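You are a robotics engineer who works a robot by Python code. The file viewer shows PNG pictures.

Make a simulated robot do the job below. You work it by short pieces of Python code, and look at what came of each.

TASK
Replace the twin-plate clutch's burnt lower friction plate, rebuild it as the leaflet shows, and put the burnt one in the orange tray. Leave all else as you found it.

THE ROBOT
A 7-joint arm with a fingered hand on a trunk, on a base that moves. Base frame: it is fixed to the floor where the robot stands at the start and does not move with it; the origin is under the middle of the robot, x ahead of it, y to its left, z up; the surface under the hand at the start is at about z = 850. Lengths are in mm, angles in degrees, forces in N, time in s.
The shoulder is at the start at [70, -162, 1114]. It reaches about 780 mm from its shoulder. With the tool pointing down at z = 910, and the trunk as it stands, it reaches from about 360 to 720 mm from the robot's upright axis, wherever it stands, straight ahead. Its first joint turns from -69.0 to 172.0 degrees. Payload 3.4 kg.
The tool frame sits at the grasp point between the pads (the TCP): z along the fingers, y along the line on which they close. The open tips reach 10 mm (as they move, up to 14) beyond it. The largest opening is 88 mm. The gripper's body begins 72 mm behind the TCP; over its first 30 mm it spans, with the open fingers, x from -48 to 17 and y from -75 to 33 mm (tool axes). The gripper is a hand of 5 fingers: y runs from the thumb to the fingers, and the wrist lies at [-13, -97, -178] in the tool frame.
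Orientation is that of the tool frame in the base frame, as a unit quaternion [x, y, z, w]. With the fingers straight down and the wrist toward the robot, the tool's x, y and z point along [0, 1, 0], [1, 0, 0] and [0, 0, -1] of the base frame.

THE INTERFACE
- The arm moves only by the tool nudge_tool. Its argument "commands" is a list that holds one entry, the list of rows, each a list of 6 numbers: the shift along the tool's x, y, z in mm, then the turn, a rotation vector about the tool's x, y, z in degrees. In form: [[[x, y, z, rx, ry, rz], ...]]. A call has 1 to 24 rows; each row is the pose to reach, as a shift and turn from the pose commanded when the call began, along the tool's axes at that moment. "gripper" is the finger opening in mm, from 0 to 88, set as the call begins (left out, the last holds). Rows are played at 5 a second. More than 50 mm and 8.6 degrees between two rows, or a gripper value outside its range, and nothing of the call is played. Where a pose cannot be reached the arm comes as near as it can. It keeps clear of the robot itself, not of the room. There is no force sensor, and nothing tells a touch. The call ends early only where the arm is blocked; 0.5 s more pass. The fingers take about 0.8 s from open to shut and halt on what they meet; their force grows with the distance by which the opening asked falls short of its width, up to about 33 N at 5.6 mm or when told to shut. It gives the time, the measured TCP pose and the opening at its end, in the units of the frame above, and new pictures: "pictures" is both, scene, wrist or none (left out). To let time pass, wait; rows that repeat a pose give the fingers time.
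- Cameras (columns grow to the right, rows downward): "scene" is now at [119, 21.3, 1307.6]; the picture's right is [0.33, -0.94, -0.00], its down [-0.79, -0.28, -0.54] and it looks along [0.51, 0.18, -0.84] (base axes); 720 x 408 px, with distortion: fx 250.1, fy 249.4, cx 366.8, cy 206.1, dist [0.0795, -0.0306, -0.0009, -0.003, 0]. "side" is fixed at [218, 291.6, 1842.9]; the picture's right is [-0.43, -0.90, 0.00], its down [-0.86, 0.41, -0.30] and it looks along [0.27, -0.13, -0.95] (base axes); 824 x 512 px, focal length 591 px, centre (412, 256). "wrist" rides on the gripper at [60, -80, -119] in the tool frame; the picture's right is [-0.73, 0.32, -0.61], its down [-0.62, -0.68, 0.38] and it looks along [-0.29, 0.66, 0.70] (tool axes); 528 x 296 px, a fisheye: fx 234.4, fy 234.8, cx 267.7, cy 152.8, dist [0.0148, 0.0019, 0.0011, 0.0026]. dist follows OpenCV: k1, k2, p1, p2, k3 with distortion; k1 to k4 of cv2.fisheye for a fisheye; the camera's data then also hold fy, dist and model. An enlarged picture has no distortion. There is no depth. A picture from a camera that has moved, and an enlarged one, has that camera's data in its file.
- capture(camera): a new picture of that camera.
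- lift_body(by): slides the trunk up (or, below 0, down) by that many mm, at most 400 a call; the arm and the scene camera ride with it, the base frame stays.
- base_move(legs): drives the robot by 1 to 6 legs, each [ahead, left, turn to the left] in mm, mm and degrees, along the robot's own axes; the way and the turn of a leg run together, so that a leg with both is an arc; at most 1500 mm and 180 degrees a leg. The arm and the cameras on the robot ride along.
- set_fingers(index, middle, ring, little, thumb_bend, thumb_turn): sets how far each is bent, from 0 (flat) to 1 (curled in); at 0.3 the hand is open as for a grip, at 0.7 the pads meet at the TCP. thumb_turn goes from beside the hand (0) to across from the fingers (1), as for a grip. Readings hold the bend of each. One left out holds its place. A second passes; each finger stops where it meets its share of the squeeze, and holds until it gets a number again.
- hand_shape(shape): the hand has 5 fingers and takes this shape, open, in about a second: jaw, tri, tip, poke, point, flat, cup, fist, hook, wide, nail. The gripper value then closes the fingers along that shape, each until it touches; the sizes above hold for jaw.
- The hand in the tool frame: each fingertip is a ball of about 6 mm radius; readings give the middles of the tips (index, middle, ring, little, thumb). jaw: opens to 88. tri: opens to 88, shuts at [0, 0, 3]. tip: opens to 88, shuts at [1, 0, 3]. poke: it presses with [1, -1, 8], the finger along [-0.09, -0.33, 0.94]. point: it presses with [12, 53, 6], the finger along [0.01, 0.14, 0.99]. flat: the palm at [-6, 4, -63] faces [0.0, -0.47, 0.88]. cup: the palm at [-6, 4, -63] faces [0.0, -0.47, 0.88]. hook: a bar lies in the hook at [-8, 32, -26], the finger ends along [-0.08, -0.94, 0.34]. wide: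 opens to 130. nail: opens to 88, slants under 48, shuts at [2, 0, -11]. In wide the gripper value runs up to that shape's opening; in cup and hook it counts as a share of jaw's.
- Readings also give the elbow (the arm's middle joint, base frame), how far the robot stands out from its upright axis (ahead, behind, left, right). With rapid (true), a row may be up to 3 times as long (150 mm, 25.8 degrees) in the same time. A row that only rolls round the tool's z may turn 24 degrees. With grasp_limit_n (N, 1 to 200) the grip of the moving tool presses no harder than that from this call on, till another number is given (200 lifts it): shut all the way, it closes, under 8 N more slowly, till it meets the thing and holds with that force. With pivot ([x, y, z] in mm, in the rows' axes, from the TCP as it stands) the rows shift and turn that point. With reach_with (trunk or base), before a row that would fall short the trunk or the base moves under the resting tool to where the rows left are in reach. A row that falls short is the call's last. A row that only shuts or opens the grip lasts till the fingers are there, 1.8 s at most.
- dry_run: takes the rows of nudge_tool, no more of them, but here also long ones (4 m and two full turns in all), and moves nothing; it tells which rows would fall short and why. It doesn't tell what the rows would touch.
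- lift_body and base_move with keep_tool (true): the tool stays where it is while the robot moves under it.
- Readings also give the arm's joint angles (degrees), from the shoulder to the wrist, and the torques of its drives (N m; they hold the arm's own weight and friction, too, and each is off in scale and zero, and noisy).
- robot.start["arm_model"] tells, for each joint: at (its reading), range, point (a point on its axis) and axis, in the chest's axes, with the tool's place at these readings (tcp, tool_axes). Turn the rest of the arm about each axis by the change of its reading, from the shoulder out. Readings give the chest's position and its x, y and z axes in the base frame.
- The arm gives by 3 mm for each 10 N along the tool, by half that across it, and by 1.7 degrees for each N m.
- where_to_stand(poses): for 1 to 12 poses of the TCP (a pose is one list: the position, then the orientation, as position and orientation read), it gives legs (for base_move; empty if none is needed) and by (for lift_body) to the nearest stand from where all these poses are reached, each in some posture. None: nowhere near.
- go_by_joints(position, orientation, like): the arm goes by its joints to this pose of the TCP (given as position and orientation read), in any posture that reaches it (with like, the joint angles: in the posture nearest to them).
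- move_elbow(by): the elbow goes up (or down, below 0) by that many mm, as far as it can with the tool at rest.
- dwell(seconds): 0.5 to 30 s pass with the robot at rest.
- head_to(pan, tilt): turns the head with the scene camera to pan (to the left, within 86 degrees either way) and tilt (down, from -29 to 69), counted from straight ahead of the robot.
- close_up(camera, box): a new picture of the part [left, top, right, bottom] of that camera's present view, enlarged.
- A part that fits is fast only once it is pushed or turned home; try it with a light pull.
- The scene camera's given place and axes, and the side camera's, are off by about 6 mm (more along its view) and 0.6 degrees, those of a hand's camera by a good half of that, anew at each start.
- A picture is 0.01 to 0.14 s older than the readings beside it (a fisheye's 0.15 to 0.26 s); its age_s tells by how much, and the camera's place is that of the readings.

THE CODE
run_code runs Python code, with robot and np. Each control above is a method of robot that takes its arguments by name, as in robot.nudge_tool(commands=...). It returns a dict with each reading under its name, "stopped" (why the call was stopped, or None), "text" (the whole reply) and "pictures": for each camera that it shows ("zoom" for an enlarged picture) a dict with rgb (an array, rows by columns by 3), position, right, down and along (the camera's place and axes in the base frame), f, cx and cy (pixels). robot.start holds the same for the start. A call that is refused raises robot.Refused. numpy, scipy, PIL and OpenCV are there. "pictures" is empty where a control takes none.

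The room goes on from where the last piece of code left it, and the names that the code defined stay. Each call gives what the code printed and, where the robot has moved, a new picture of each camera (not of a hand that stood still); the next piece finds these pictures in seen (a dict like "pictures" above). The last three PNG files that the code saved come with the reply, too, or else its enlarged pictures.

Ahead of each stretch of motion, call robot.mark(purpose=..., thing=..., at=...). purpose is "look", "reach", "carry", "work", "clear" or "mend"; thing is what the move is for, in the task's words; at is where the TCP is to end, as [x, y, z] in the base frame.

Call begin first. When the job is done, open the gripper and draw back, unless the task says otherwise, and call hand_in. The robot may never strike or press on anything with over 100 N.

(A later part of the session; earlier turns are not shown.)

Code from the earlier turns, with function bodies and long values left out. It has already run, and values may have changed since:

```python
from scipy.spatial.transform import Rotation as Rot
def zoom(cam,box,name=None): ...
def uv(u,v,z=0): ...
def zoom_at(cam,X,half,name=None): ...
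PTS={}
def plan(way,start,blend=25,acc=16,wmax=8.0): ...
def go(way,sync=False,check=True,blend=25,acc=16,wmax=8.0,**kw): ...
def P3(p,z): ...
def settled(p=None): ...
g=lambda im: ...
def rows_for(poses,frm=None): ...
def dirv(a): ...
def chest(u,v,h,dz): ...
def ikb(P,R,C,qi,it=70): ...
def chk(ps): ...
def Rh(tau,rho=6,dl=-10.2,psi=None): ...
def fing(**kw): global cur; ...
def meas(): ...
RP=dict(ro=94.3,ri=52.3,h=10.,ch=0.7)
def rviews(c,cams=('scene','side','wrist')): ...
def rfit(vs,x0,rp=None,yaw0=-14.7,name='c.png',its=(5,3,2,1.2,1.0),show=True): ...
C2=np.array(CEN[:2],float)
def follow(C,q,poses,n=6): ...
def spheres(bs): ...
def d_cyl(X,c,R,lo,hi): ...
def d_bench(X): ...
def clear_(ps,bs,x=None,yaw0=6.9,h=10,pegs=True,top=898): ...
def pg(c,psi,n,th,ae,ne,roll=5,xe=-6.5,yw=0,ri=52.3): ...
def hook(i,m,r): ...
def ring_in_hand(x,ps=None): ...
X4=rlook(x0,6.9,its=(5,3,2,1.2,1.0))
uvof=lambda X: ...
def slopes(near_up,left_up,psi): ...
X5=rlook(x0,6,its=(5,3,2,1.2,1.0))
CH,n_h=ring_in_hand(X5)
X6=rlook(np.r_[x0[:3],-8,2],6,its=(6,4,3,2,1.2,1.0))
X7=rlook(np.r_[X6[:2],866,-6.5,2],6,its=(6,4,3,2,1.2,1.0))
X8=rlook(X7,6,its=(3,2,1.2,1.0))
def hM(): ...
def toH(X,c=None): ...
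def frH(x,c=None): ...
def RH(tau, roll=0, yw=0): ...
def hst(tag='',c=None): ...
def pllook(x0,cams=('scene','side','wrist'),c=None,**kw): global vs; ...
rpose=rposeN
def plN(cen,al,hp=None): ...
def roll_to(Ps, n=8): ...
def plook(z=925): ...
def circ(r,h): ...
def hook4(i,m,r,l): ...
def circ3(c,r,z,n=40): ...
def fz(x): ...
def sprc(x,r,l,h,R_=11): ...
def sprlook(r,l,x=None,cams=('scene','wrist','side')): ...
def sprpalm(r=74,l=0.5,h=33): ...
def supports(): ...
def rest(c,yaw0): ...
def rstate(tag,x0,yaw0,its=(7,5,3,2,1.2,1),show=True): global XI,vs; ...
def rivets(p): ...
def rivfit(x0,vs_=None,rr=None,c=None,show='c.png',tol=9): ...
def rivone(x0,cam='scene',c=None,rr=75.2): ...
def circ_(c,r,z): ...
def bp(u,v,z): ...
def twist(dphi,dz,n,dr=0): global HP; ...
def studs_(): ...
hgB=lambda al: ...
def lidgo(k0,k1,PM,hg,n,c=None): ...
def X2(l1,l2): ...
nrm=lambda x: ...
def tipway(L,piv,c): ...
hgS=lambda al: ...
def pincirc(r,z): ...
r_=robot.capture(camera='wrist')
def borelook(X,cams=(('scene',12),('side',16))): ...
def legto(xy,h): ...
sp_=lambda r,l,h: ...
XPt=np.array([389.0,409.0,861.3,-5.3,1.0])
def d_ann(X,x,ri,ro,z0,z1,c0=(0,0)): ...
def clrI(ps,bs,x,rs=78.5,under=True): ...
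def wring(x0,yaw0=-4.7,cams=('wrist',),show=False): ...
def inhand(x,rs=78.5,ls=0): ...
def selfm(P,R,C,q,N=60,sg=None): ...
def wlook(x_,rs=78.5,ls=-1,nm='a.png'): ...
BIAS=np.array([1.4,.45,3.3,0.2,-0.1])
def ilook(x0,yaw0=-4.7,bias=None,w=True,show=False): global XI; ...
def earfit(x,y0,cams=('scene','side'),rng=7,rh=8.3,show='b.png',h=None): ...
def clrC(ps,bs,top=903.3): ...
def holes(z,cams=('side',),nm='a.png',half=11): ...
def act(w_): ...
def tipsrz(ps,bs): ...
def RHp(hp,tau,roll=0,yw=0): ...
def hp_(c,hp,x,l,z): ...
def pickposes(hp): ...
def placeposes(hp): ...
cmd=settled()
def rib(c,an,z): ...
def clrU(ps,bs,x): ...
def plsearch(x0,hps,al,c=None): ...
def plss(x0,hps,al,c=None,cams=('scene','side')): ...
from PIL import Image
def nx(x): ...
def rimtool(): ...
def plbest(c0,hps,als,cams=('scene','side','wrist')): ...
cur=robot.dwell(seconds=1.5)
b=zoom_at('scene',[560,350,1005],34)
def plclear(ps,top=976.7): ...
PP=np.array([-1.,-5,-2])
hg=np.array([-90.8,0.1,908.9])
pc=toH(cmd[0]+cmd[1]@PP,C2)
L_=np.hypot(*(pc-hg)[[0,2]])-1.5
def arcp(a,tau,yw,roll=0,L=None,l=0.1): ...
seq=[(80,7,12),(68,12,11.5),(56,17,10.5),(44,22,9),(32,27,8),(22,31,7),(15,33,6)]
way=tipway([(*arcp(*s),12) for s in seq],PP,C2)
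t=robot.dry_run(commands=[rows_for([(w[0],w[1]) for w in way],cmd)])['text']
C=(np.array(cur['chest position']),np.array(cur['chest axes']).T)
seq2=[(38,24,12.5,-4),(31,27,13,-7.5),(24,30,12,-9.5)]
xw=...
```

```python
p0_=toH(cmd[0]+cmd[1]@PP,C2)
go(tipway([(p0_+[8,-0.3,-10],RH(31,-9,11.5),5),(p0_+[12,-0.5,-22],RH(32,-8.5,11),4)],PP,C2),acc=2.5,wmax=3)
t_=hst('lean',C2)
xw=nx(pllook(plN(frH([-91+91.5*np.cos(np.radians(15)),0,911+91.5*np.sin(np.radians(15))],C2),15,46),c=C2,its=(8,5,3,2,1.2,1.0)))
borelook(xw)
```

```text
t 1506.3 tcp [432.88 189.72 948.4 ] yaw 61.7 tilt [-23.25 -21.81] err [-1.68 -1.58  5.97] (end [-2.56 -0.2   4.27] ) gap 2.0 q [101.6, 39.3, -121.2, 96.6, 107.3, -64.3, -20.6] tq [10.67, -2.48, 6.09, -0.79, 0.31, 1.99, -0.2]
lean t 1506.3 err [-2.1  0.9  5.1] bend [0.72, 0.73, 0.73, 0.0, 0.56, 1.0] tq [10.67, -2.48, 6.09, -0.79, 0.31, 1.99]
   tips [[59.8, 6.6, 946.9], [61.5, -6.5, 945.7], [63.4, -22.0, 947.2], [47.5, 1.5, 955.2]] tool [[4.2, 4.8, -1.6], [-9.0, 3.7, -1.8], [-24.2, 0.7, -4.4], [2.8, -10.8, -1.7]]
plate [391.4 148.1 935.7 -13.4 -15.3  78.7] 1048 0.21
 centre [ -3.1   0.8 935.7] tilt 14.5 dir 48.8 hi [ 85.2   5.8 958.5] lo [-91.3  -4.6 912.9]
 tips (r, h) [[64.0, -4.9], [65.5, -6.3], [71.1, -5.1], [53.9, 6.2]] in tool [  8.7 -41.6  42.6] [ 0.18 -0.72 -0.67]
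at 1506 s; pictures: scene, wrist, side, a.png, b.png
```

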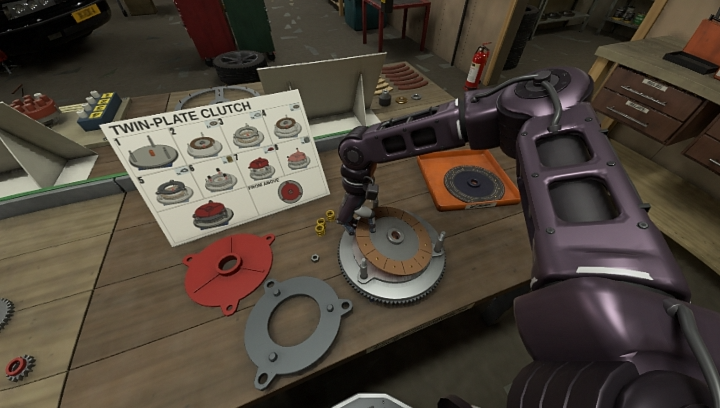

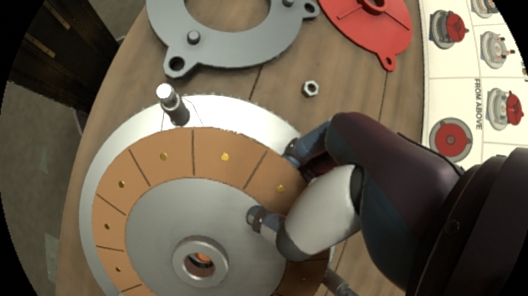

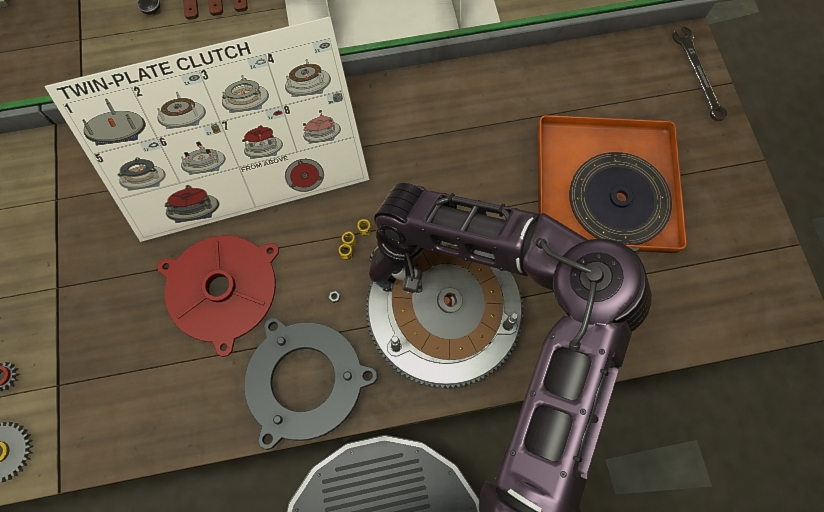

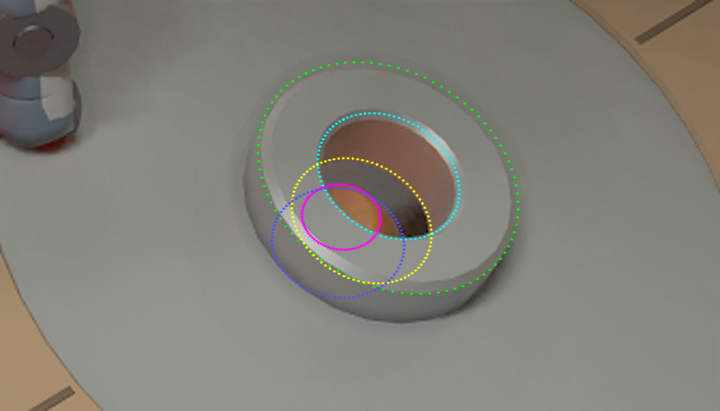

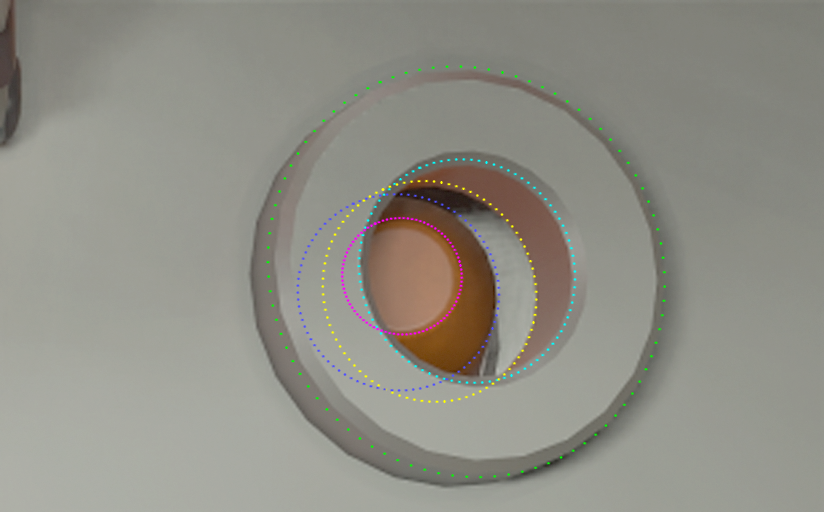

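```python
pm,Rm=meas();print(toH(pm+np.array(cur['fingertips'])@Rm.T,C2).round(1),toH(PTS['A'],C2))
r_=robot.capture(camera='scene');print(r_['joint torques'],r_['fingertips'])
b=zoom_at('scene',frH([80,-10,940],C2),32);Image.fromarray(g(b['rgb'])).save('b.png')
```

```text
[[ 59.8   6.6 946.9]
 [ 61.5  -6.5 945.7]
 [ 63.4 -22.  947.2]
 [132.9 -27.2 932.7]
 [ 47.5   1.5 955.2]] [ 52.52 -91.1  976.72]
Traceback (most recent call last):
  File "code647", line 2, in <module>
    r_=robot.capture(camera='scene');print(r_['joint torques'],r_['fingertips'])
                                           ~~^^^^^^^^^^^^^^^^^
KeyError: 'joint torques'
at 1506 s; pictures: none, as the robot has not moved
```

```python
b=zoom_at('scene',frH([80,-10,940],C2),32);Image.fromarray(g(b['rgb'])).save('b.png')
a_=zoom('wrist',[260,130,400,296]);Image.fromarray(g(a_['rgb'])).save('a.png')
```

```text
at 1506 s; pictures: b.png, a.png
```

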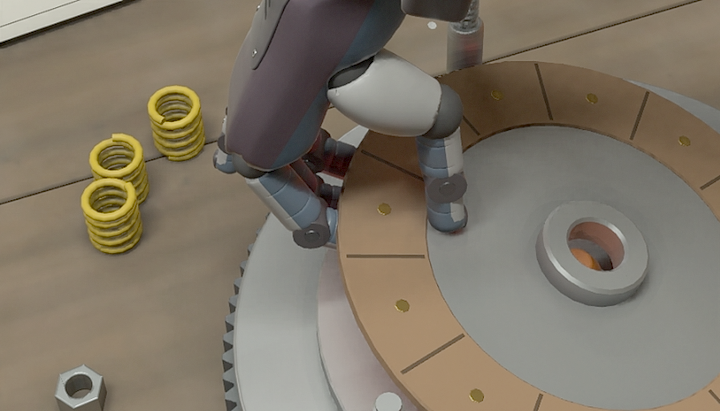

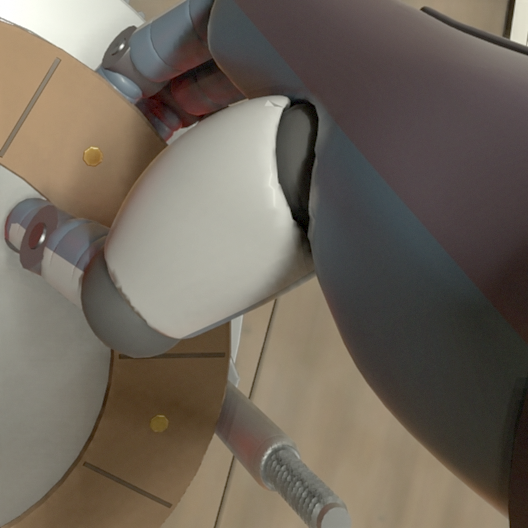

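```python
p0_=toH(cmd[0]+cmd[1]@PP,C2)
go(tipway([(p0_+[2.6,-0.4,-7],RH(33,-8,10),3.5),(p0_+[4.6,-0.6,-15],RH(34,-7,9),3.5)],PP,C2),acc=2.5,wmax=3)
t_=hst('lean',C2)
xw=nx(pllook(plN(frH([-91+91.5*np.cos(np.radians(9)),0,911+91.5*np.sin(np.radians(9))],C2),9,46),c=C2,its=(8,5,3,2,1.2,1.0)))
borelook(xw)
```

```text
t 1507.9 tcp [436.44 193.04 934.06] yaw 58.7 tilt [-24.52 -23.74] err [-1.86 -0.88  6.82] (end [-3.81 -0.52  6.45] ) gap 2.7 q [100.4, 36.3, -122.5, 95.0, 104.7, -64.1, -16.0] tq [10.39, -2.05, 6.13, -1.35, 0.07, 2.48, -0.37]
lean t 1507.9 err [-2.5  1.5  6.6] bend [0.72, 0.73, 0.73, 0.0, 0.59, 1.0] tq [10.39, -2.05, 6.13, -1.35, 0.07, 2.48]
   tips [[65.6, 6.5, 932.7], [65.3, -6.9, 932.1], [66.9, -20.3, 933.1], [50.2, 0.7, 941.8]] tool [[4.2, 6.1, -2.3], [-9.0, 3.7, -1.8], [-22.2, 1.9, -3.8], [1.9, -12.4, -0.5]]
plate [393.8 149.5 926.4  -7.8  -9.2  71.9] 1273 0.17
 centre [ -0.4   0.  926.4] tilt 9.5 dir 49.8 hi [ 89.4   6.7 941.4] lo [-90.2  -7.1 911.3]
 tips (r, h) [[66.4, -4.7], [66.1, -5.1], [70.5, -4.2], [52.5, 6.9]] in tool [  6.6 -43.5  42. ] [ 0.13 -0.71 -0.69]
at 1508 s; pictures: scene, wrist, side, a.png, b.png
```

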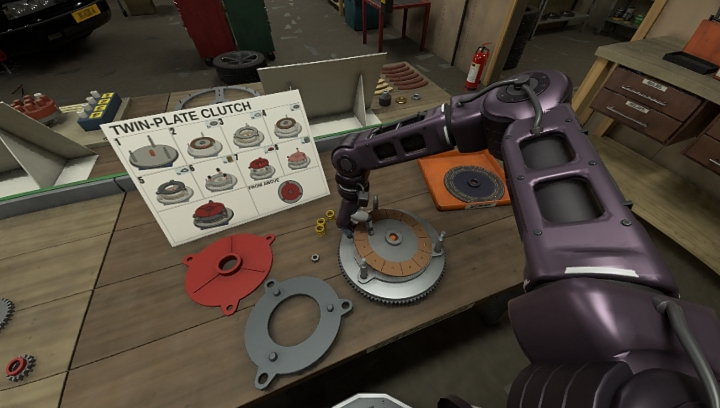

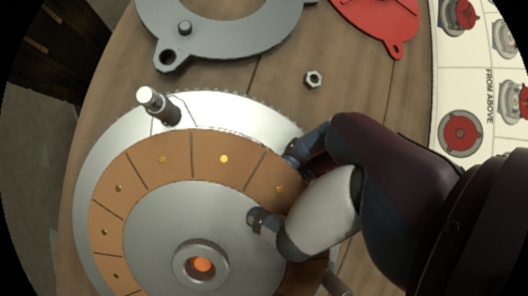

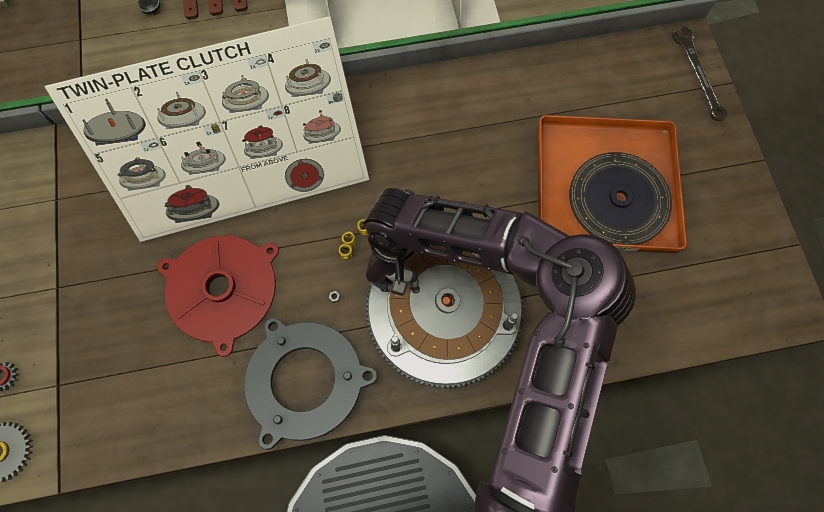

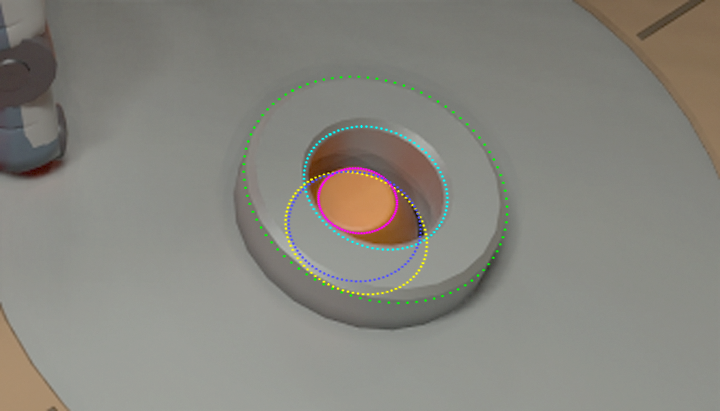

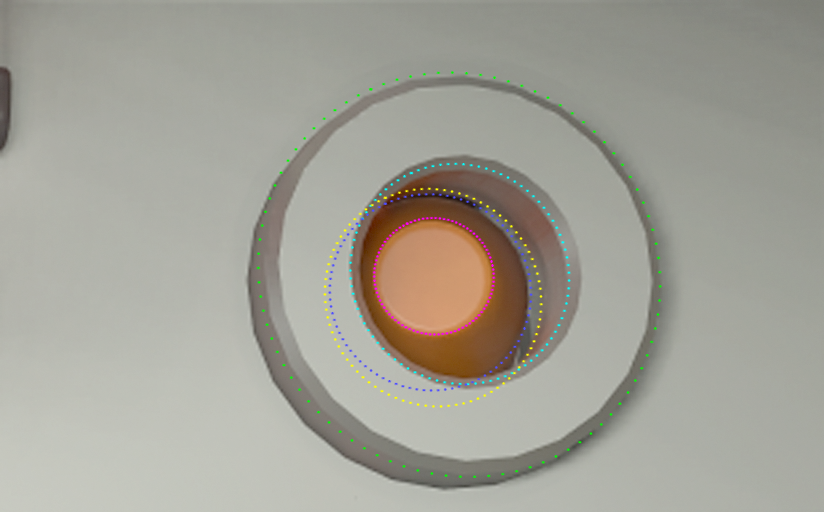

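```python
fing(index=.72,middle=.73,ring=.725,thumb_bend=0.1,thumb_turn=1.0)
t_=hst('open',C2)
PMi=np.array(cur['fingertips'][1]);er=(meas()[0]-cmd[0])@hM();print(er)
er=np.array([-1.8,1.0,4.6])
go(tipway([(np.array([76,-5,926.5])-er,RH(27,-4,5),5),(np.array([86,-3,919.5])-er,RH(20,-1,2),4)],PMi,C2),acc=2.5,wmax=3.5)
t_=hst('low',C2)
xw=nx(pllook(plN(frH([0,0,918],C2),4,46),c=C2,its=(8,5,3,2,1.2,1.0)))
```

```text
1509.1 bend [0.7, 0.73, 0.72, 0.0, 0.38, 0.97] tips [[5.6, 6.6, 2.5], [-8.4, 0.4, -1.4], [-23.3, 1.7, -1.5], [2.4, -54.1, -1.3]] None
open t 1509.1 err [-0.9 -0.3  0.9] bend [0.7, 0.73, 0.72, 0.0, 0.38, 0.97] tq [13.17, -0.98, 5.48, -0.74, 0.2, 0.02]
   tips [[64.7, 6.2, 923.2], [63.9, -8.8, 928.1], [67.3, -23.2, 925.7], [17.6, -8.7, 958.7]] tool [[5.6, 6.6, 2.5], [-8.4, 0.4, -1.4], [-23.3, 1.7, -1.5], [2.4, -54.1, -1.3]]
[-0.79 -0.33  0.96]
t 1512.5 tcp [450.57 212.62 915.1 ] yaw 47.5 tilt [-14.09 -13.91] err [-1.41 -1.79  1.23] (end [-2.68 -1.41  2.53] ) gap 39.9 q [99.0, 42.8, -123.2, 104.2, 91.6, -45.5, -2.1] tq [13.25, -0.86, 6.07, -0.24, 0.11, 0.37, -0.01]
low t 1512.5 err [-2.6  0.3  1.9] bend [0.73, 0.73, 0.72, 0.0, 0.38, 0.97] tq [13.25, -0.86, 6.07, -0.24, 0.11, 0.37]
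   tips [[83.7, 9.4, 916.1], [85.2, -3.7, 916.8], [86.9, -18.5, 916.2], [33.7, 5.2, 935.7]] tool [[4.7, -0.3, -0.2], [-8.4, 0.4, -1.4], [-23.3, 1.7, -1.5], [2.4, -54.1, -1.3]]
plate [  393.8   151.1   917.4  -488.1  -631.6 11558.5] 929 0.2
 centre [  0.7   1.3 917.4] tilt 4.0 dir 52.3 hi [ 91.2  12.  923.7] lo [-89.7  -9.9 911.1]
 tips (r, h) [[83.1, -7.0], [84.4, -6.4], [88.2, -7.0], [34.4, 15.9]] in tool [ -0.7 -78.9  27.2] [ 0.01 -0.41 -0.91]
at 1512 s; pictures: scene, wrist, side
```

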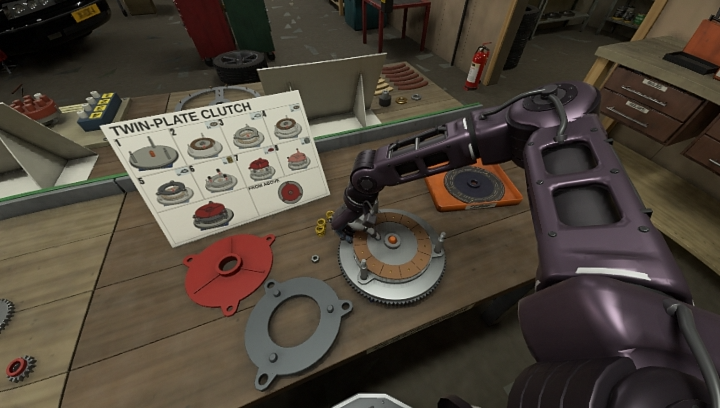

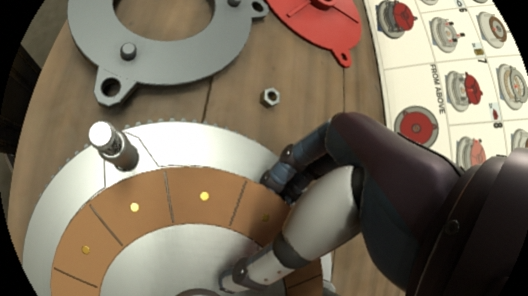

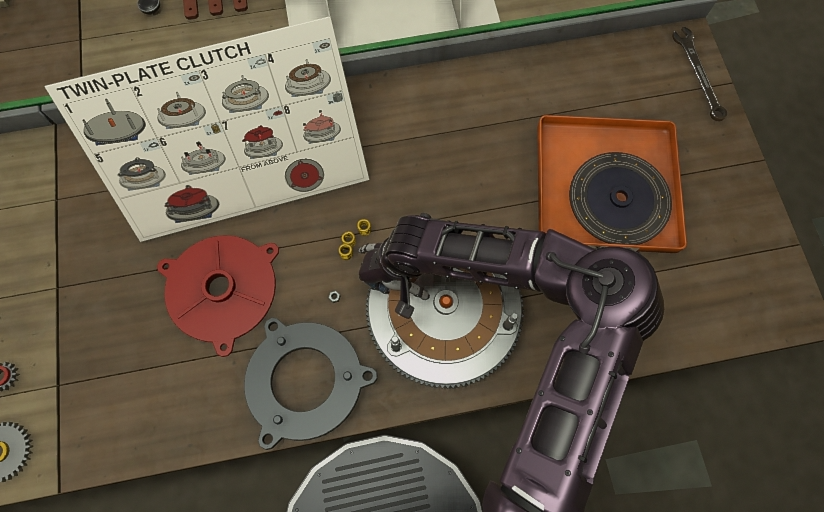

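```python
go([(cmd[0]+hM()@[9,1,0.6],cmd[1],3,1),(cmd[0]+hM()@[19,2,0.3],cmd[1],3)],acc=2.5)
robot.mark(purpose='clear',thing='upper friction plate',at=[float(x) for x in cmd[0]+[0,40,80]])
go([(cmd[0]+hM()@[5,0,25],cmd[1],14,10),(cmd[0]+[-10,55,85],RH(8,0,-20),30)],acc=8)
xw=nx(pllook(plN(frH([0,0,911.5],C2),0.5,46),c=C2,its=(5,3,2,1.2,1.0)))
b=zoom_at('scene',frH([0,0,915],C2),60);Image.fromarray(g(b['rgb'])).save('b.png')
```

```text
t 1514.2 tcp [463.04 226.87 916.98] yaw 47.4 tilt [-14.19 -13.81] err [-0.88 -2.45  2.81] (end [-1.52 -1.12  1.03] ) gap 44.7 q [98.1, 39.7, -122.0, 101.8, 92.4, -45.8, -1.3] tq [11.93, -1.66, 5.36, -0.64, 0.16, 0.17, -0.04]
t 1516.4 tcp [ 453.01  283.36 1001.59] yaw 25.1 tilt [-6.98 -3.07] err [-0.91 -0.96  2.43] (end [-1.52  0.58  2.03] ) gap 45.0 q [108.9, 43.1, -118.5, 123.1, 70.3, -48.2, 49.5] tq [10.04, -1.44, 5.53, -0.5, -0.11, 0.25, -0.03]
plate [393.5 150.2 912.   -0.   -0.   16. ] 748 0.14
 centre [ -0.1   0.8 912. ] tilt 0.2 dir 50.2 hi [ 90.9   8.4 912.3] lo [-91.   -7.2 911.7]
 tips (r, h) [[149.1, 90.2], [141.8, 90.3], [134.1, 90.2], [109.7, 102.0]] in tool [-96.5 -97.5 103.1] [ 0.   -0.14 -0.99]
at 1516 s; pictures: scene, wrist, side, b.png
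```

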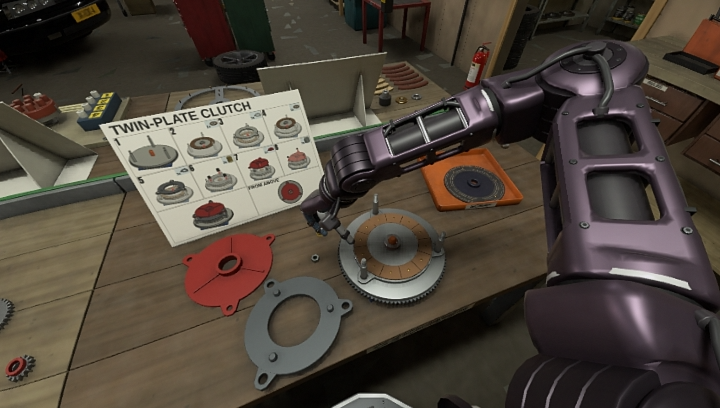

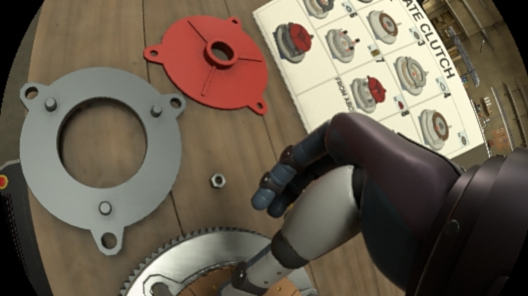

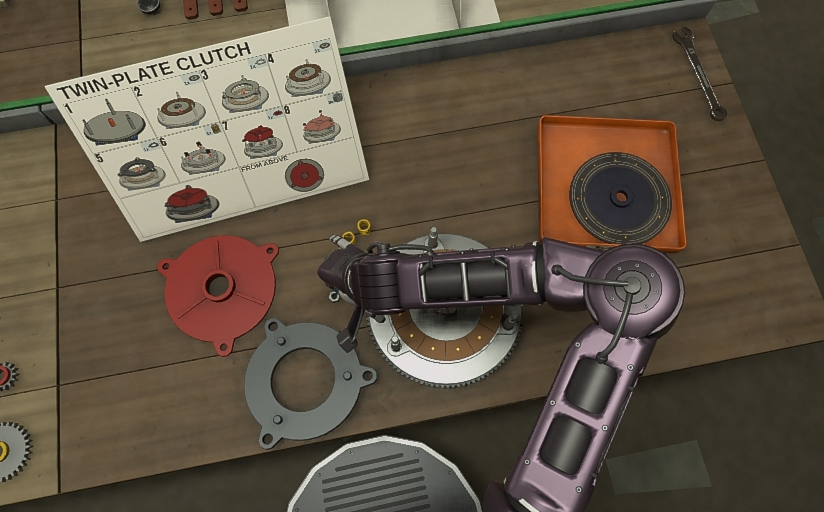

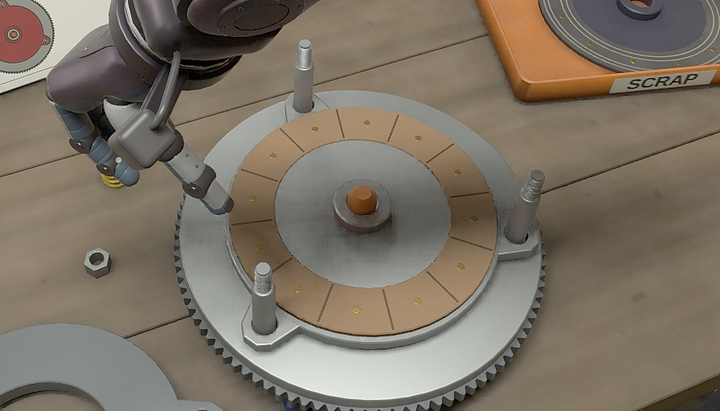

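```python
RP.update(ri=52.3,h=10.0)
vs=rviews(XPt[:3],('scene','side'));xp,n_,e_=rfit(vs,XPt+BIAS,yaw0=3.3,its=(6,4,3,2,1.2,1));print(xp,n_,e_,'old',XPt)
YP=earfit(xp,3.3);print(YP)
XP=xp-BIAS
def clrP(ps,bs):
    S=spheres(bs);nm=np.array([s[0] for s in S]);X=ps[0]+np.array([s[1] for s in S])@ps[1].T;r=np.array([s[2] for s in S]);o={}
    D={'fly':d_cyl(X,C2,133,878,898),'int':d_cyl(X,C2,95,890,911.5),'plate':d_cyl(X,C2,91.5,890,916.3),'hub':d_cyl(X,C2,20.2,890,923.8),'pin':d_cyl(X,C2,10,890,934.7),'stud':np.min([d_cyl(X,PTS[k],7,890,977) for k in 'ABC'],0),'bench':d_bench(X)}
    for k,d in D.items():
        j=(d-r).argmin();o[k+':'+nm[j]]=round(float((d-r)[j]),1)
    return o
for psi in(-20,-14,-8,0,6):
    x=np.r_[C2,923.5,slopes(4.5,0,psi)];n=rpose(x)[1][:,2]
    for ro in(6.6,-6.6):
        ps=pg(x[:3],psi,n,37,9.5,25.5,ro,yw=6)
        if psi==-20: ring_in_hand(x,ps)
        print(psi,ro,clrP(ps,(.97,.97,.95)))
```

```text
[388.59 408.31 866.66  -5.71   1.43] 880 0.1289901038094582 old [389.  409.  861.3  -5.3   1. ]
[('scene', 0, 0.66, 7.1, 105.4), ('scene', 1, 0.8, 6.95, 105.4), ('scene', 2, 0.75, 6.95, 104.4), ('side', 0, 0.75, 6.95, 104.4), ('side', 1, 0.82, 7.25, 104.4), ('side', 2, 0.77, 6.95, 105.4)]
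6.95
theta 37.0 roll 6.6 centre(palm) [-11.9  51.4  56.3] edge i,m,r [[11.0, 28.4], [9.5, 25.5], [10.9, 24.5]] rim x20,x-7 [[-16.0, -2.5], [-18.3, -8.1]]
-20 6.6 {'fly:palm': 1.1, 'int:r1': -2.6, 'plate:r1': -7.4, 'hub:m0': 11.6, 'pin:m0': 17.5, 'stud:thumb': 35.1, 'bench:cam': 30.1}
theta 37.0 roll -6.6 centre(palm) [-11.9  50.7  57.3] edge i,m,r [[12.7, 26.1], [9.5, 25.5], [8.9, 27.2]] rim x20,x-7 [[-11.7, -6.9], [-18.3, -7.9]]
-20 -6.6 {'fly:thumb': 0.2, 'int:i1': -1.3, 'plate:i1': -6.1, 'hub:m0': 11.9, 'pin:m0': 17.8, 'stud:thumb': 37.1, 'bench:cam': 14.2}
-14 6.6 {'fly:palm': 1.1, 'int:r1': -2.6, 'plate:r1': -7.4, 'hub:m0': 11.6, 'pin:m0': 17.5, 'stud:thumb': 45.7, 'bench:cam': 31.2}
-14 -6.6 {'fly:thumb': 0.2, 'int:i1': -1.3, 'plate:i1': -6.1, 'hub:m0': 11.9, 'pin:m0': 17.8, 'stud:thumb': 47.8, 'bench:cam': 15.8}
-8 6.6 {'fly:palm': 1.1, 'int:r1': -2.6, 'plate:r1': -7.4, 'hub:m0': 11.6, 'pin:m0': 17.5, 'stud:palm': 41.1, 'bench:cam': 32.7}
-8 -6.6 {'fly:thumb': 0.2, 'int:i1': -1.3, 'plate:i1': -6.1, 'hub:m0': 11.9, 'pin:m0': 17.8, 'stud:palm': 46.8, 'bench:cam': 17.4}
0 6.6 {'fly:palm': 1.1, 'int:r1': -2.6, 'plate:r1': -7.4, 'hub:m0': 11.6, 'pin:m0': 17.5, 'stud:palm': 31.2, 'bench:cam': 34.1}
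0 -6.6 {'fly:thumb': 0.2, 'int:i1': -1.3, 'plate:i1': -6.1, 'hub:m0': 11.9, 'pin:m0': 17.8, 'stud:palm': 35.4, 'bench:cam': 18.6}
6 6.6 {'fly:palm': 1.1, 'int:r1': -2.6, 'plate:r1': -7.4, 'hub:m0': 11.6, 'pin:m0': 17.5, 'stud:palm': 22.9, 'bench:cam': 34.3}
6 -6.6 {'fly:thumb': 0.2, 'int:i1': -1.3, 'plate:i1': -6.1, 'hub:m0': 11.9, 'pin:m0': 17.8, 'stud:palm': 26.1, 'bench:cam': 18.4}
at 1516 s; pictures: c.png, b.png
```

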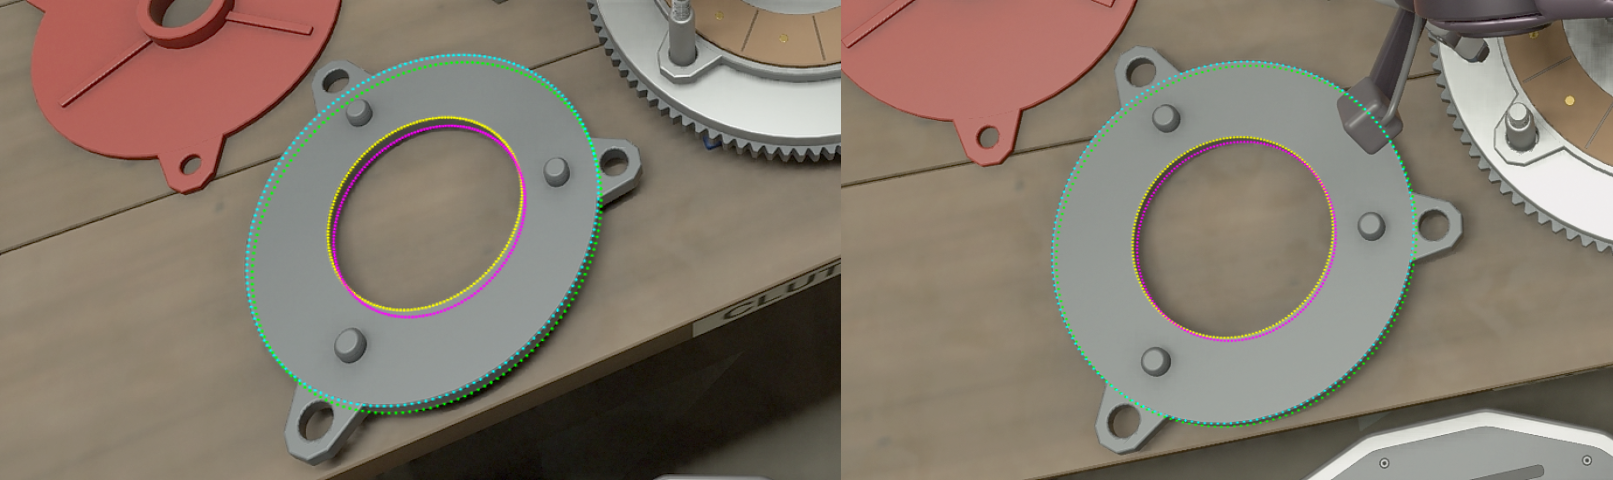

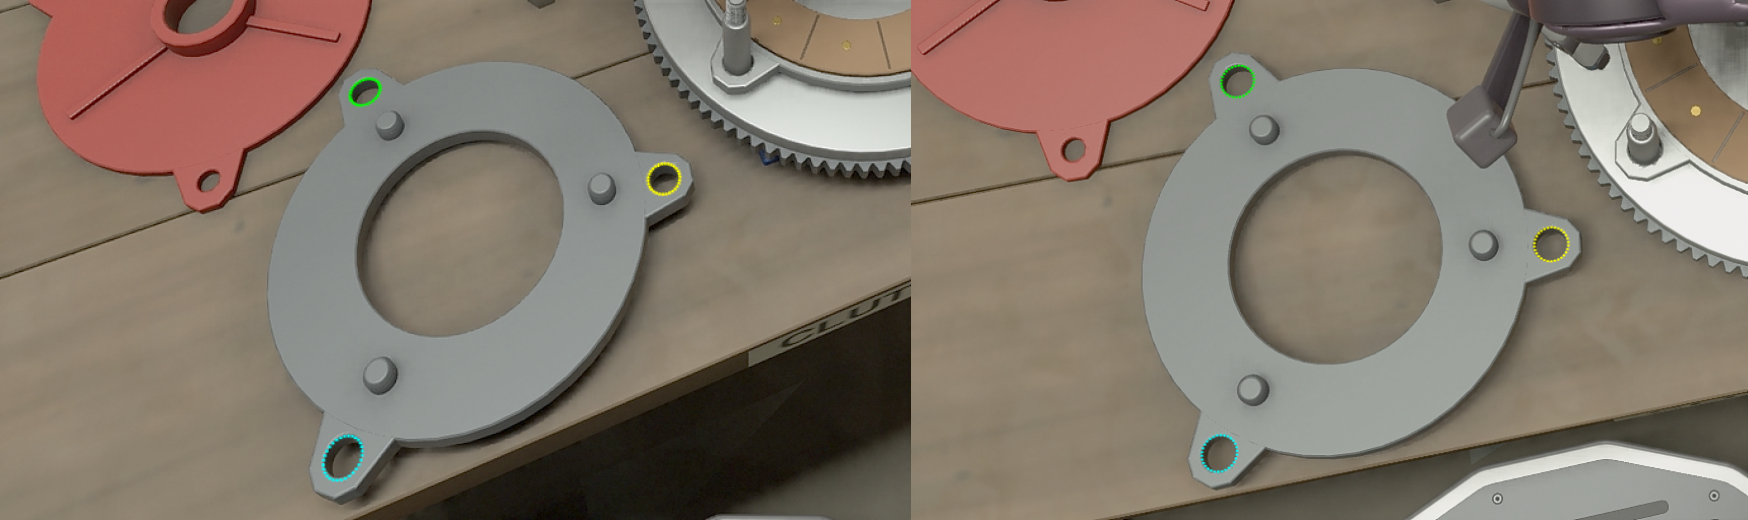

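```python
print(uvof((-89.9,434.1)),uvof((38.3,454.7)))
nP=rpose(XP)[1][:,2]
def seqfor(pp):
    pc=pp-21.7;up=np.array([0,0,1.])
    Pg=pg(XP[:3],pp,nP,20,13.5,31.5,3,yw=6)
    tn=lambda t,psi:rpose(np.r_[0,0,0,slopes(t,0,psi)])[1][:,2]
    return [(Pg[0]+[5,0,60],Pg[1]),Pg,pg(XP[:3]+[0,0,50],pp,tn(3,pp),37,9.5,25.5,-6.6,yw=6),pg([390,390,1010],pp-3,tn(2,pp),37,9.5,25.5,-6.6,yw=6),
      pg(P3(C2,1010),pc,tn(1,pc),37,9.5,25.5,-6.6,yw=6),pg(P3(C2,930),pc,tn(3,pc),37,9.5,25.5,-6.6,yw=6),pg(P3(C2,918),pc,up,12,25,30,0,yw=4),pg(P3(C2,985),pc,up,5,25,30,0,yw=4)]
print(cur['joint angles'],cur['chest position'],cur['trunk travel left (down, up)'])
```

```text
(399.4, -191.8) (450.3, -72.4)
[108.9, 43.1, -118.5, 123.1, 70.3, -48.2, 49.5] [39.4, 454.6, 1213.9] [-702.0, 238.0]
at 1516 s; pictures: none, as the robot has not moved
```

```python
res=[]
for pp in(0,7,15,21.7):
  S=seqfor(pp)
  for u,v,dz in[(399,-192,100),(399,-192,0),(450,-240,100),(450,-240,0),(500,-200,0),(500,-200,100),(450,-280,0),(520,-260,0),(450,-72,100),(560,-200,0)]:
    C=chest(u,v,-13.5,dz+4);best=None
    for qs in([60,30,-60,100,60,-40,0],[100,45,-115,115,80,-50,40],[20,30,-30,90,30,-30,0]):
        o=follow(C,np.array(qs,float),[S[0]]+S,n=3);m=min(k[0] for k in o)
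        if best is None or m>best[0]: best=(m,o)
    res.append((best[0],pp,u,v,dz,best[1]))
res.sort(key=lambda r:-r[0])
for r in res[:16]: print(r[:5],[k[0] for k in r[5]])
for k in res[0][5]: print(k)
print([r[:5] for r in res if r[2:5]==(399,-192,100)])
```

```text
(30, 21.7, 450, -240, 100) [35, 38, 46, 30, 31, 46, 42, 30]
(27, 15, 450, -240, 100) [32, 36, 37, 28, 29, 42, 38, 27]
(27, 21.7, 450, -280, 0) [30, 32, 36, 27, 28, 41, 37, 32]
(24, 7, 450, -240, 100) [31, 34, 24, 27, 27, 33, 36, 24]
(24, 15, 450, -280, 0) [27, 29, 33, 24, 25, 37, 33, 28]
(22, 0, 450, -240, 100) [30, 34, 40, 27, 26, 38, 34, 22]
(22, 7, 450, -280, 0) [24, 26, 31, 22, 22, 34, 30, 22]
(22, 21.7, 500, -200, 100) [27, 30, 38, 22, 25, 43, 39, 27]
(22, 21.7, 520, -260, 0) [25, 27, 31, 22, 26, 44, 40, 35]
(19, 15, 500, -200, 100) [24, 27, 35, 19, 22, 39, 35, 23]
(18, 15, 520, -260, 0) [21, 23, 27, 18, 22, 39, 35, 30]
(17, 0, 500, -200, 100) [20, 24, 23, 17, 18, 32, 29, 17]
(17, 7, 500, -200, 100) [21, 25, 33, 17, 19, 35, 31, 19]
(17, 21.7, 399, -192, 100) [29, 32, 38, 24, 22, 32, 29, 17]
(17, 21.7, 450, -240, 0) [21, 23, 28, 17, 19, 32, 28, 22]
(15, 7, 520, -260, 0) [17, 19, 24, 15, 18, 34, 31, 25]
(35, array([ 17.,  31., -45., 109.,  14., -18.,  27.]), array([-29., 162., 956.]))
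(38, array([ 14.,  28., -47.,  98.,   9.,  -7.,  28.]), array([-40., 177., 946.]))
(46, array([ 10.,  23., -39.,  96.,   2.,  12.,  16.]), array([-50., 203., 931.]))
(30, array([ 12.,  27., -35., 114.,   5.,  -6.,  18.]), array([-43., 182., 942.]))
(31, array([  6.,  40., -13., 102.,  11.,   5.,  24.]), array([-89., 120., 979.]))
(46, array([  6.,  37., -18.,  89.,  12.,  17.,  19.]), array([-84., 139., 965.]))
(42, array([  5.,  45., -21., 102.,  19., -13.,  25.]), array([-99., 107., 991.]))
(30, array([ 13.,  55., -23., 114.,  27., -31.,  31.]), array([ -86.,   68., 1038.]))
[(17, 21.7, 399, -192, 100), (14, 15, 399, -192, 100), (12, 0, 399, -192, 100), (12, 7, 399, -192, 100)]
at 1516 s; pictures: none, as the robot has not moved
```

```python
PSI=14.0
Pg=pg(XP[:3],PSI,nP,20,13.5,31.5,3,yw=6)
for b in(.76,.8,.84,.88): print(b,clear_(Pg,(b+.01,b,b-.015),XP,yaw0=7.0))
robot.mark(purpose='reach',thing='pressure ring',at=[float(x) for x in Pg[0]])
leg=legto(uv(450,-235,0)[:2],-13.5);print(leg)
cur=robot.base_move(legs=[leg]);print(cur['stopped'],cur['robot x, y, heading']);cmd=settled()
hook(.77,.76,.745)
print(cmd[0],cur['joint angles'],cur['elbow'])
cur=robot.move_elbow(by=-260);print(cur['stopped'],cur['joint angles'],cur['elbow'],cur['position']);cmd=settled()
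Pup=(Pg[0]+rpose(XP)[1][:,2]*32+dirv(PSI)*5,Pg[1])
ps=plan([(Pup[0]+np.array([0,0,25]),Pup[1],30,15),(Pup[0],Pup[1],12)],cmd)
for p_ in ps: print(p_[0].round(0),clear_(p_,(.77,.76,.745),XP,yaw0=7.0))
print(chk(ps))
```

```text
0.76 {'i0': 6.8, 'm0': 12.7, 'r0': 6.3, 'meta': 5.4, 'thumb': 13.0, 'palm': 6.9, 'fly:palm': 82.1, 'bench:r2': -9.8, 'stud:palm': 103.1}
0.8 {'i1': 3.6, 'm2': 9.2, 'r0': 4.5, 'meta': 5.4, 'thumb': 13.0, 'palm': 6.9, 'fly:palm': 82.1, 'bench:r2': -8.2, 'stud:palm': 103.1}
0.84 {'i1': -0.2, 'm2': 4.7, 'r1': 2.2, 'meta': 5.4, 'thumb': 13.0, 'palm': 6.9, 'fly:palm': 82.1, 'bench:r2': -5.3, 'stud:palm': 103.1}
0.88 {'i1': -3.4, 'm1': 1.2, 'r1': -1.0, 'meta': 5.4, 'thumb': 13.0, 'palm': 6.9, 'fly:palm': 82.1, 'bench:r2': -1.2, 'stud:palm': 103.1}
[-162.4, 0.3, 0.2]
None [-109.4, 493.6, -13.6]
1519.5 bend [0.77, 0.76, 0.74, 0.0, 0.02, 0.39] tips [[4.5, -5.6, -6.1], [-8.7, -1.8, -5.6], [-22.1, -1.8, -4.8], [68.5, -57.4, -32.7]] None
[ 299.6   323.25 1002.29] [108.9, 43.1, -118.5, 123.0, 70.4, -48.3, 49.4] [99.7, 73.7, 1279.6]
None [90.8, 47.0, -96.3, 123.0, 67.8, -62.4, 42.9] [96.8, 65.1, 1217.0] [299.1, 322.1, 1001.2]
[301. 326. 998.] {'i1': 121.8, 'm1': 121.1, 'r1': 124.4, 'meta': 186.3, 'thumb': 186.3, 'palm': 172.2, 'fly:r1': 111.8, 'bench:m2': 148.1, 'stud:r1': 69.6}
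[307. 334. 988.] {'i2': 112.0, 'm1': 110.9, 'r1': 113.4, 'meta': 175.0, 'thumb': 175.0, 'palm': 163.9, 'fly:r2': 105.1, 'bench:m2': 138.7, 'stud:r1': 69.8}
[315. 347. 975.] {'i2': 96.1, 'm2': 96.2, 'r1': 97.6, 'meta': 157.5, 'thumb': 157.5, 'palm': 150.9, 'fly:r2': 96.4, 'bench:m2': 124.7, 'stud:r1': 73.3}
[324. 360. 960.] {'i2': 80.8, 'm2': 81.2, 'r2': 80.0, 'meta': 138.0, 'thumb': 138.0, 'palm': 135.7, 'fly:r2': 90.0, 'bench:r2': 109.4, 'stud:r1': 80.5}
[333. 373. 946.] {'i2': 66.1, 'm2': 66.8, 'r2': 62.9, 'meta': 117.5, 'thumb': 117.5, 'palm': 119.6, 'fly:r2': 87.2, 'bench:r2': 93.6, 'stud:palm': 83.3}
[342. 386. 932.] {'i2': 51.4, 'm2': 52.2, 'r2': 48.4, 'meta': 96.2, 'thumb': 96.2, 'palm': 102.7, 'fly:r2': 88.6, 'bench:r2': 77.6, 'stud:palm': 86.1}
[351. 398. 918.] {'i2': 37.1, 'm2': 38.3, 'r2': 35.9, 'meta': 75.0, 'thumb': 75.0, 'palm': 80.8, 'fly:r2': 93.9, 'bench:r2': 62.2, 'stud:palm': 92.6}
[357. 406. 908.] {'i2': 27.9, 'm2': 30.4, 'r2': 26.5, 'meta': 59.8, 'thumb': 59.8, 'palm': 62.9, 'fly:palm': 93.8, 'bench:r2': 51.2, 'stud:palm': 98.2}
[359. 409. 900.] {'i2': 21.2, 'm2': 24.8, 'r2': 20.5, 'meta': 49.9, 'thumb': 49.9, 'palm': 51.9, 'fly:palm': 90.8, 'bench:r2': 42.9, 'stud:palm': 100.4}
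[360. 410. 889.] {'i2': 12.5, 'm2': 17.4, 'r2': 12.8, 'meta': 38.8, 'thumb': 38.8, 'palm': 40.7, 'fly:palm': 87.1, 'bench:r2': 31.5, 'stud:palm': 100.9}
[360. 410. 879.] {'i2': 8.0, 'm2': 13.8, 'r2': 9.5, 'meta': 29.8, 'thumb': 29.8, 'palm': 31.7, 'fly:palm': 84.7, 'bench:r2': 22.1, 'stud:palm': 100.9}
ok
at 1521 s; pictures: scene, wrist, side
```

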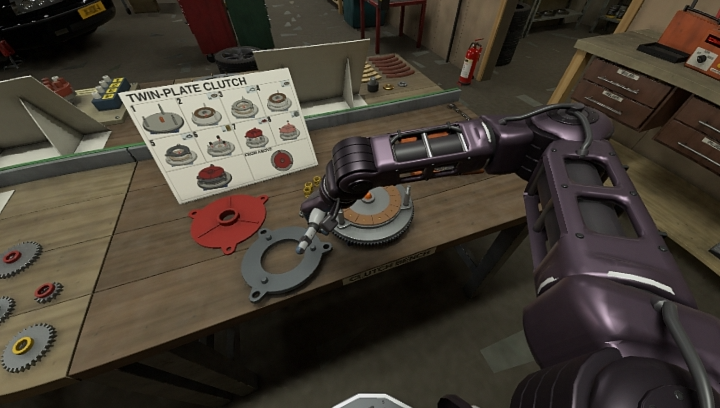

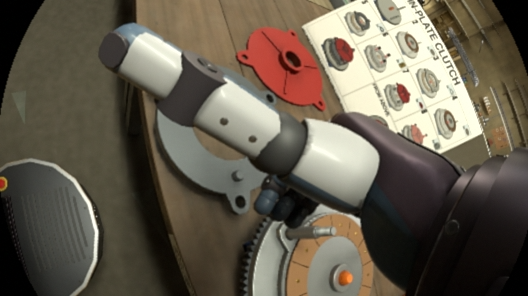

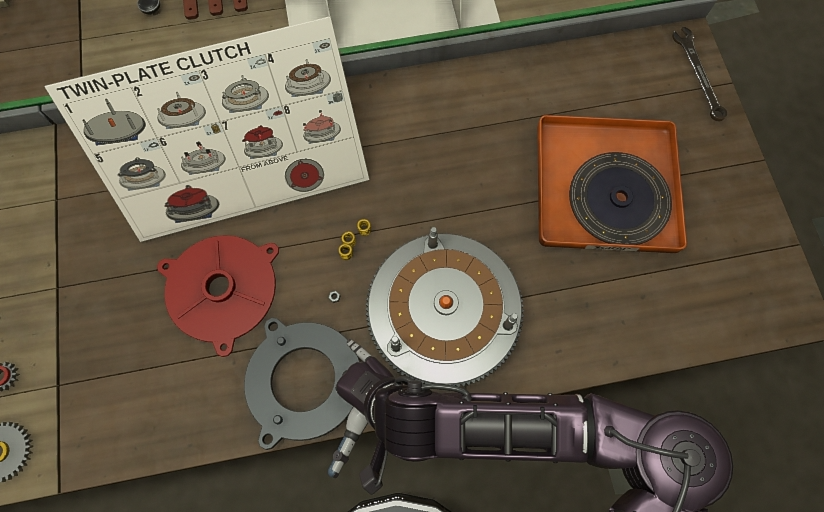

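```python
print(CH,n_h,X4,X5,X6,X7,X8)
def inhand2(c_,n):
    # ring at origin, flat; hand placed from stored relation
    ax=np.cross(n,[0,0,1.]);R=Rot.from_rotvec(ax/np.linalg.norm(ax)*np.arccos(n[2])).as_matrix();y=np.degrees(np.arctan2(-R[0,0],R[1,0]))
    R=Rot.from_euler('z',-y,degrees=True).as_matrix()@R;return (np.array([1000,1000,1000.])-R@c_,R)
ps_=inhand2(CH,n_h);x_=np.array([1000,1000,1000,0,0.]);ring_in_hand(x_,ps_);print(ps_[0]-1000,clear_(ps_,(.97,.97,.95),x_,yaw0=0,pegs=False))
S=spheres((.97,.97,.95));Xs=ps_[0]+np.array([s[1] for s in S])@ps_[1].T-1000
for s,x in list(zip(S,Xs))[:27:3]+list(zip(S,Xs))[2:27:3]: print(s[0],x.round(1),round(s[2],1))
C=(np.array(cur['chest position']),np.array(cur['chest axes']).T)
for nm_,(p,R) in(('now',cmd),('mid',(np.array([330,370,955.]),Rh(-20,0,0))),('pick',Pup)):
    q0_=ikb(p,R,C,cur['joint angles'],30)[0]
    print(nm_,[(o[0].round(0).tolist(),round(o[1][2])) for o in selfm(p,R,C,q0_,N=50)[::7]])
```

```text
[-12.62  22.24  10.  ] [-0.11  0.9  -0.41] [343.01 260.57 960.9    0.79  -0.33] [386.26 409.3  891.06 -11.08   3.74] [386.08 409.44 871.14  -8.61   2.96] [387.49 409.27 864.53  -5.49   1.52] [388.43 408.98 864.86  -5.56   1.46]
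theta 37.2 roll -6.6 centre(palm) [-12.6  50.5  55.8] edge i,m,r [[12.9, 24.5], [9.6, 23.8], [8.8, 25.3]] rim x20,x-7 [[-11.3, -8.6], [-18.1, -9.8]]
[-18.37  10.7  -17.38] {'i0': -2.8, 'm1': 0.9, 'r1': -0.3, 'meta': -2.3, 'thumb': 12.7, 'palm': -9.4, 'fly:palm': 813.5, 'bench:cam': 74.3, 'stud:palm': 864.5}
i0 [-47.8  23.8  14.9] 7.4
i1 [-43.   19.3  -3.7] 7.0
i2 [-56.4  16.2 -12.4] 6.4
m0 [-45.6   8.   18.9] 7.4
m1 [-41.5   6.    0.2] 7.0
m2 [-55.5   5.2  -7.9] 6.4
r0 [-49.2  -9.2  17.6] 7.4
r1 [-44.5  -9.6  -1.4] 7.0
r2 [-58.   -9.  -10.4] 6.4
i0 [-36.3  21.5   4.6] 7.3
i1 [-49.7  17.1 -12. ] 6.8
i2 [-63.2  15.2 -12.8] 6.0
m0 [-34.4   6.8   8.3] 7.3
m1 [-48.7   5.1  -7.9] 6.8
m2 [-62.3   5.2  -7.9] 6.0
r0 [-37.8  -9.5   7.1] 7.3
r1 [-51.3  -9.6  -9.9] 6.8
r2 [-64.8  -8.4 -10.9] 6.0
now [([103.0, 45.0, -112.0, 123.0, 70.0, -53.0, 47.0], 1260), ([84.0, 48.0, -88.0, 123.0, 67.0, -67.0, 40.0], 1192), ([65.0, 44.0, -64.0, 123.0, 63.0, -82.0, 33.0], 1125), ([49.0, 35.0, -42.0, 123.0, 56.0, -97.0, 24.0], 1056), ([38.0, 20.0, -24.0, 123.0, 44.0, -113.0, 11.0], 998), ([33.0, 4.0, -11.0, 123.0, 28.0, -125.0, -7.0], 970), ([31.0, -12.0, 1.0, 123.0, 8.0, -130.0, -29.0], 971), ([33.0, -26.0, 12.0, 123.0, -12.0, -130.0, -50.0], 995)]
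mid [([72.0, 43.0, -99.0, 130.0, 9.0, -62.0, 81.0], 1136), ([53.0, 43.0, -76.0, 130.0, 12.0, -65.0, 63.0], 1072), ([35.0, 37.0, -55.0, 130.0, 14.0, -69.0, 44.0], 1009), ([20.0, 24.0, -35.0, 130.0, 15.0, -74.0, 23.0], 951), ([10.0, 6.0, -19.0, 130.0, 13.0, -80.0, 0.0], 917), ([6.0, -14.0, -6.0, 130.0, 9.0, -85.0, -23.0], 921), ([7.0, -35.0, 8.0, 130.0, 3.0, -87.0, -47.0], 965), ([14.0, -53.0, 27.0, 130.0, -2.0, -87.0, -69.0], 1031)]
pick [([31.0, 36.0, -73.0, 108.0, -42.0, -33.0, 93.0], 991), ([18.0, 31.0, -56.0, 108.0, -29.0, -25.0, 70.0], 957), ([10.0, 25.0, -44.0, 108.0, -12.0, -21.0, 44.0], 935), ([5.0, 19.0, -34.0, 108.0, 7.0, -21.0, 18.0], 921), ([0.0, 11.0, -25.0, 108.0, 26.0, -24.0, -9.0], 910), ([-4.0, -0.0, -14.0, 108.0, 40.0, -32.0, -34.0], 905), ([-6.0, -17.0, 1.0, 108.0, 47.0, -45.0, -57.0], 918), ([-2.0, -35.0, 19.0, 108.0, 46.0, -60.0, -75.0], 955)]
at 1521 s; pictures: none, as the robot has not moved
```

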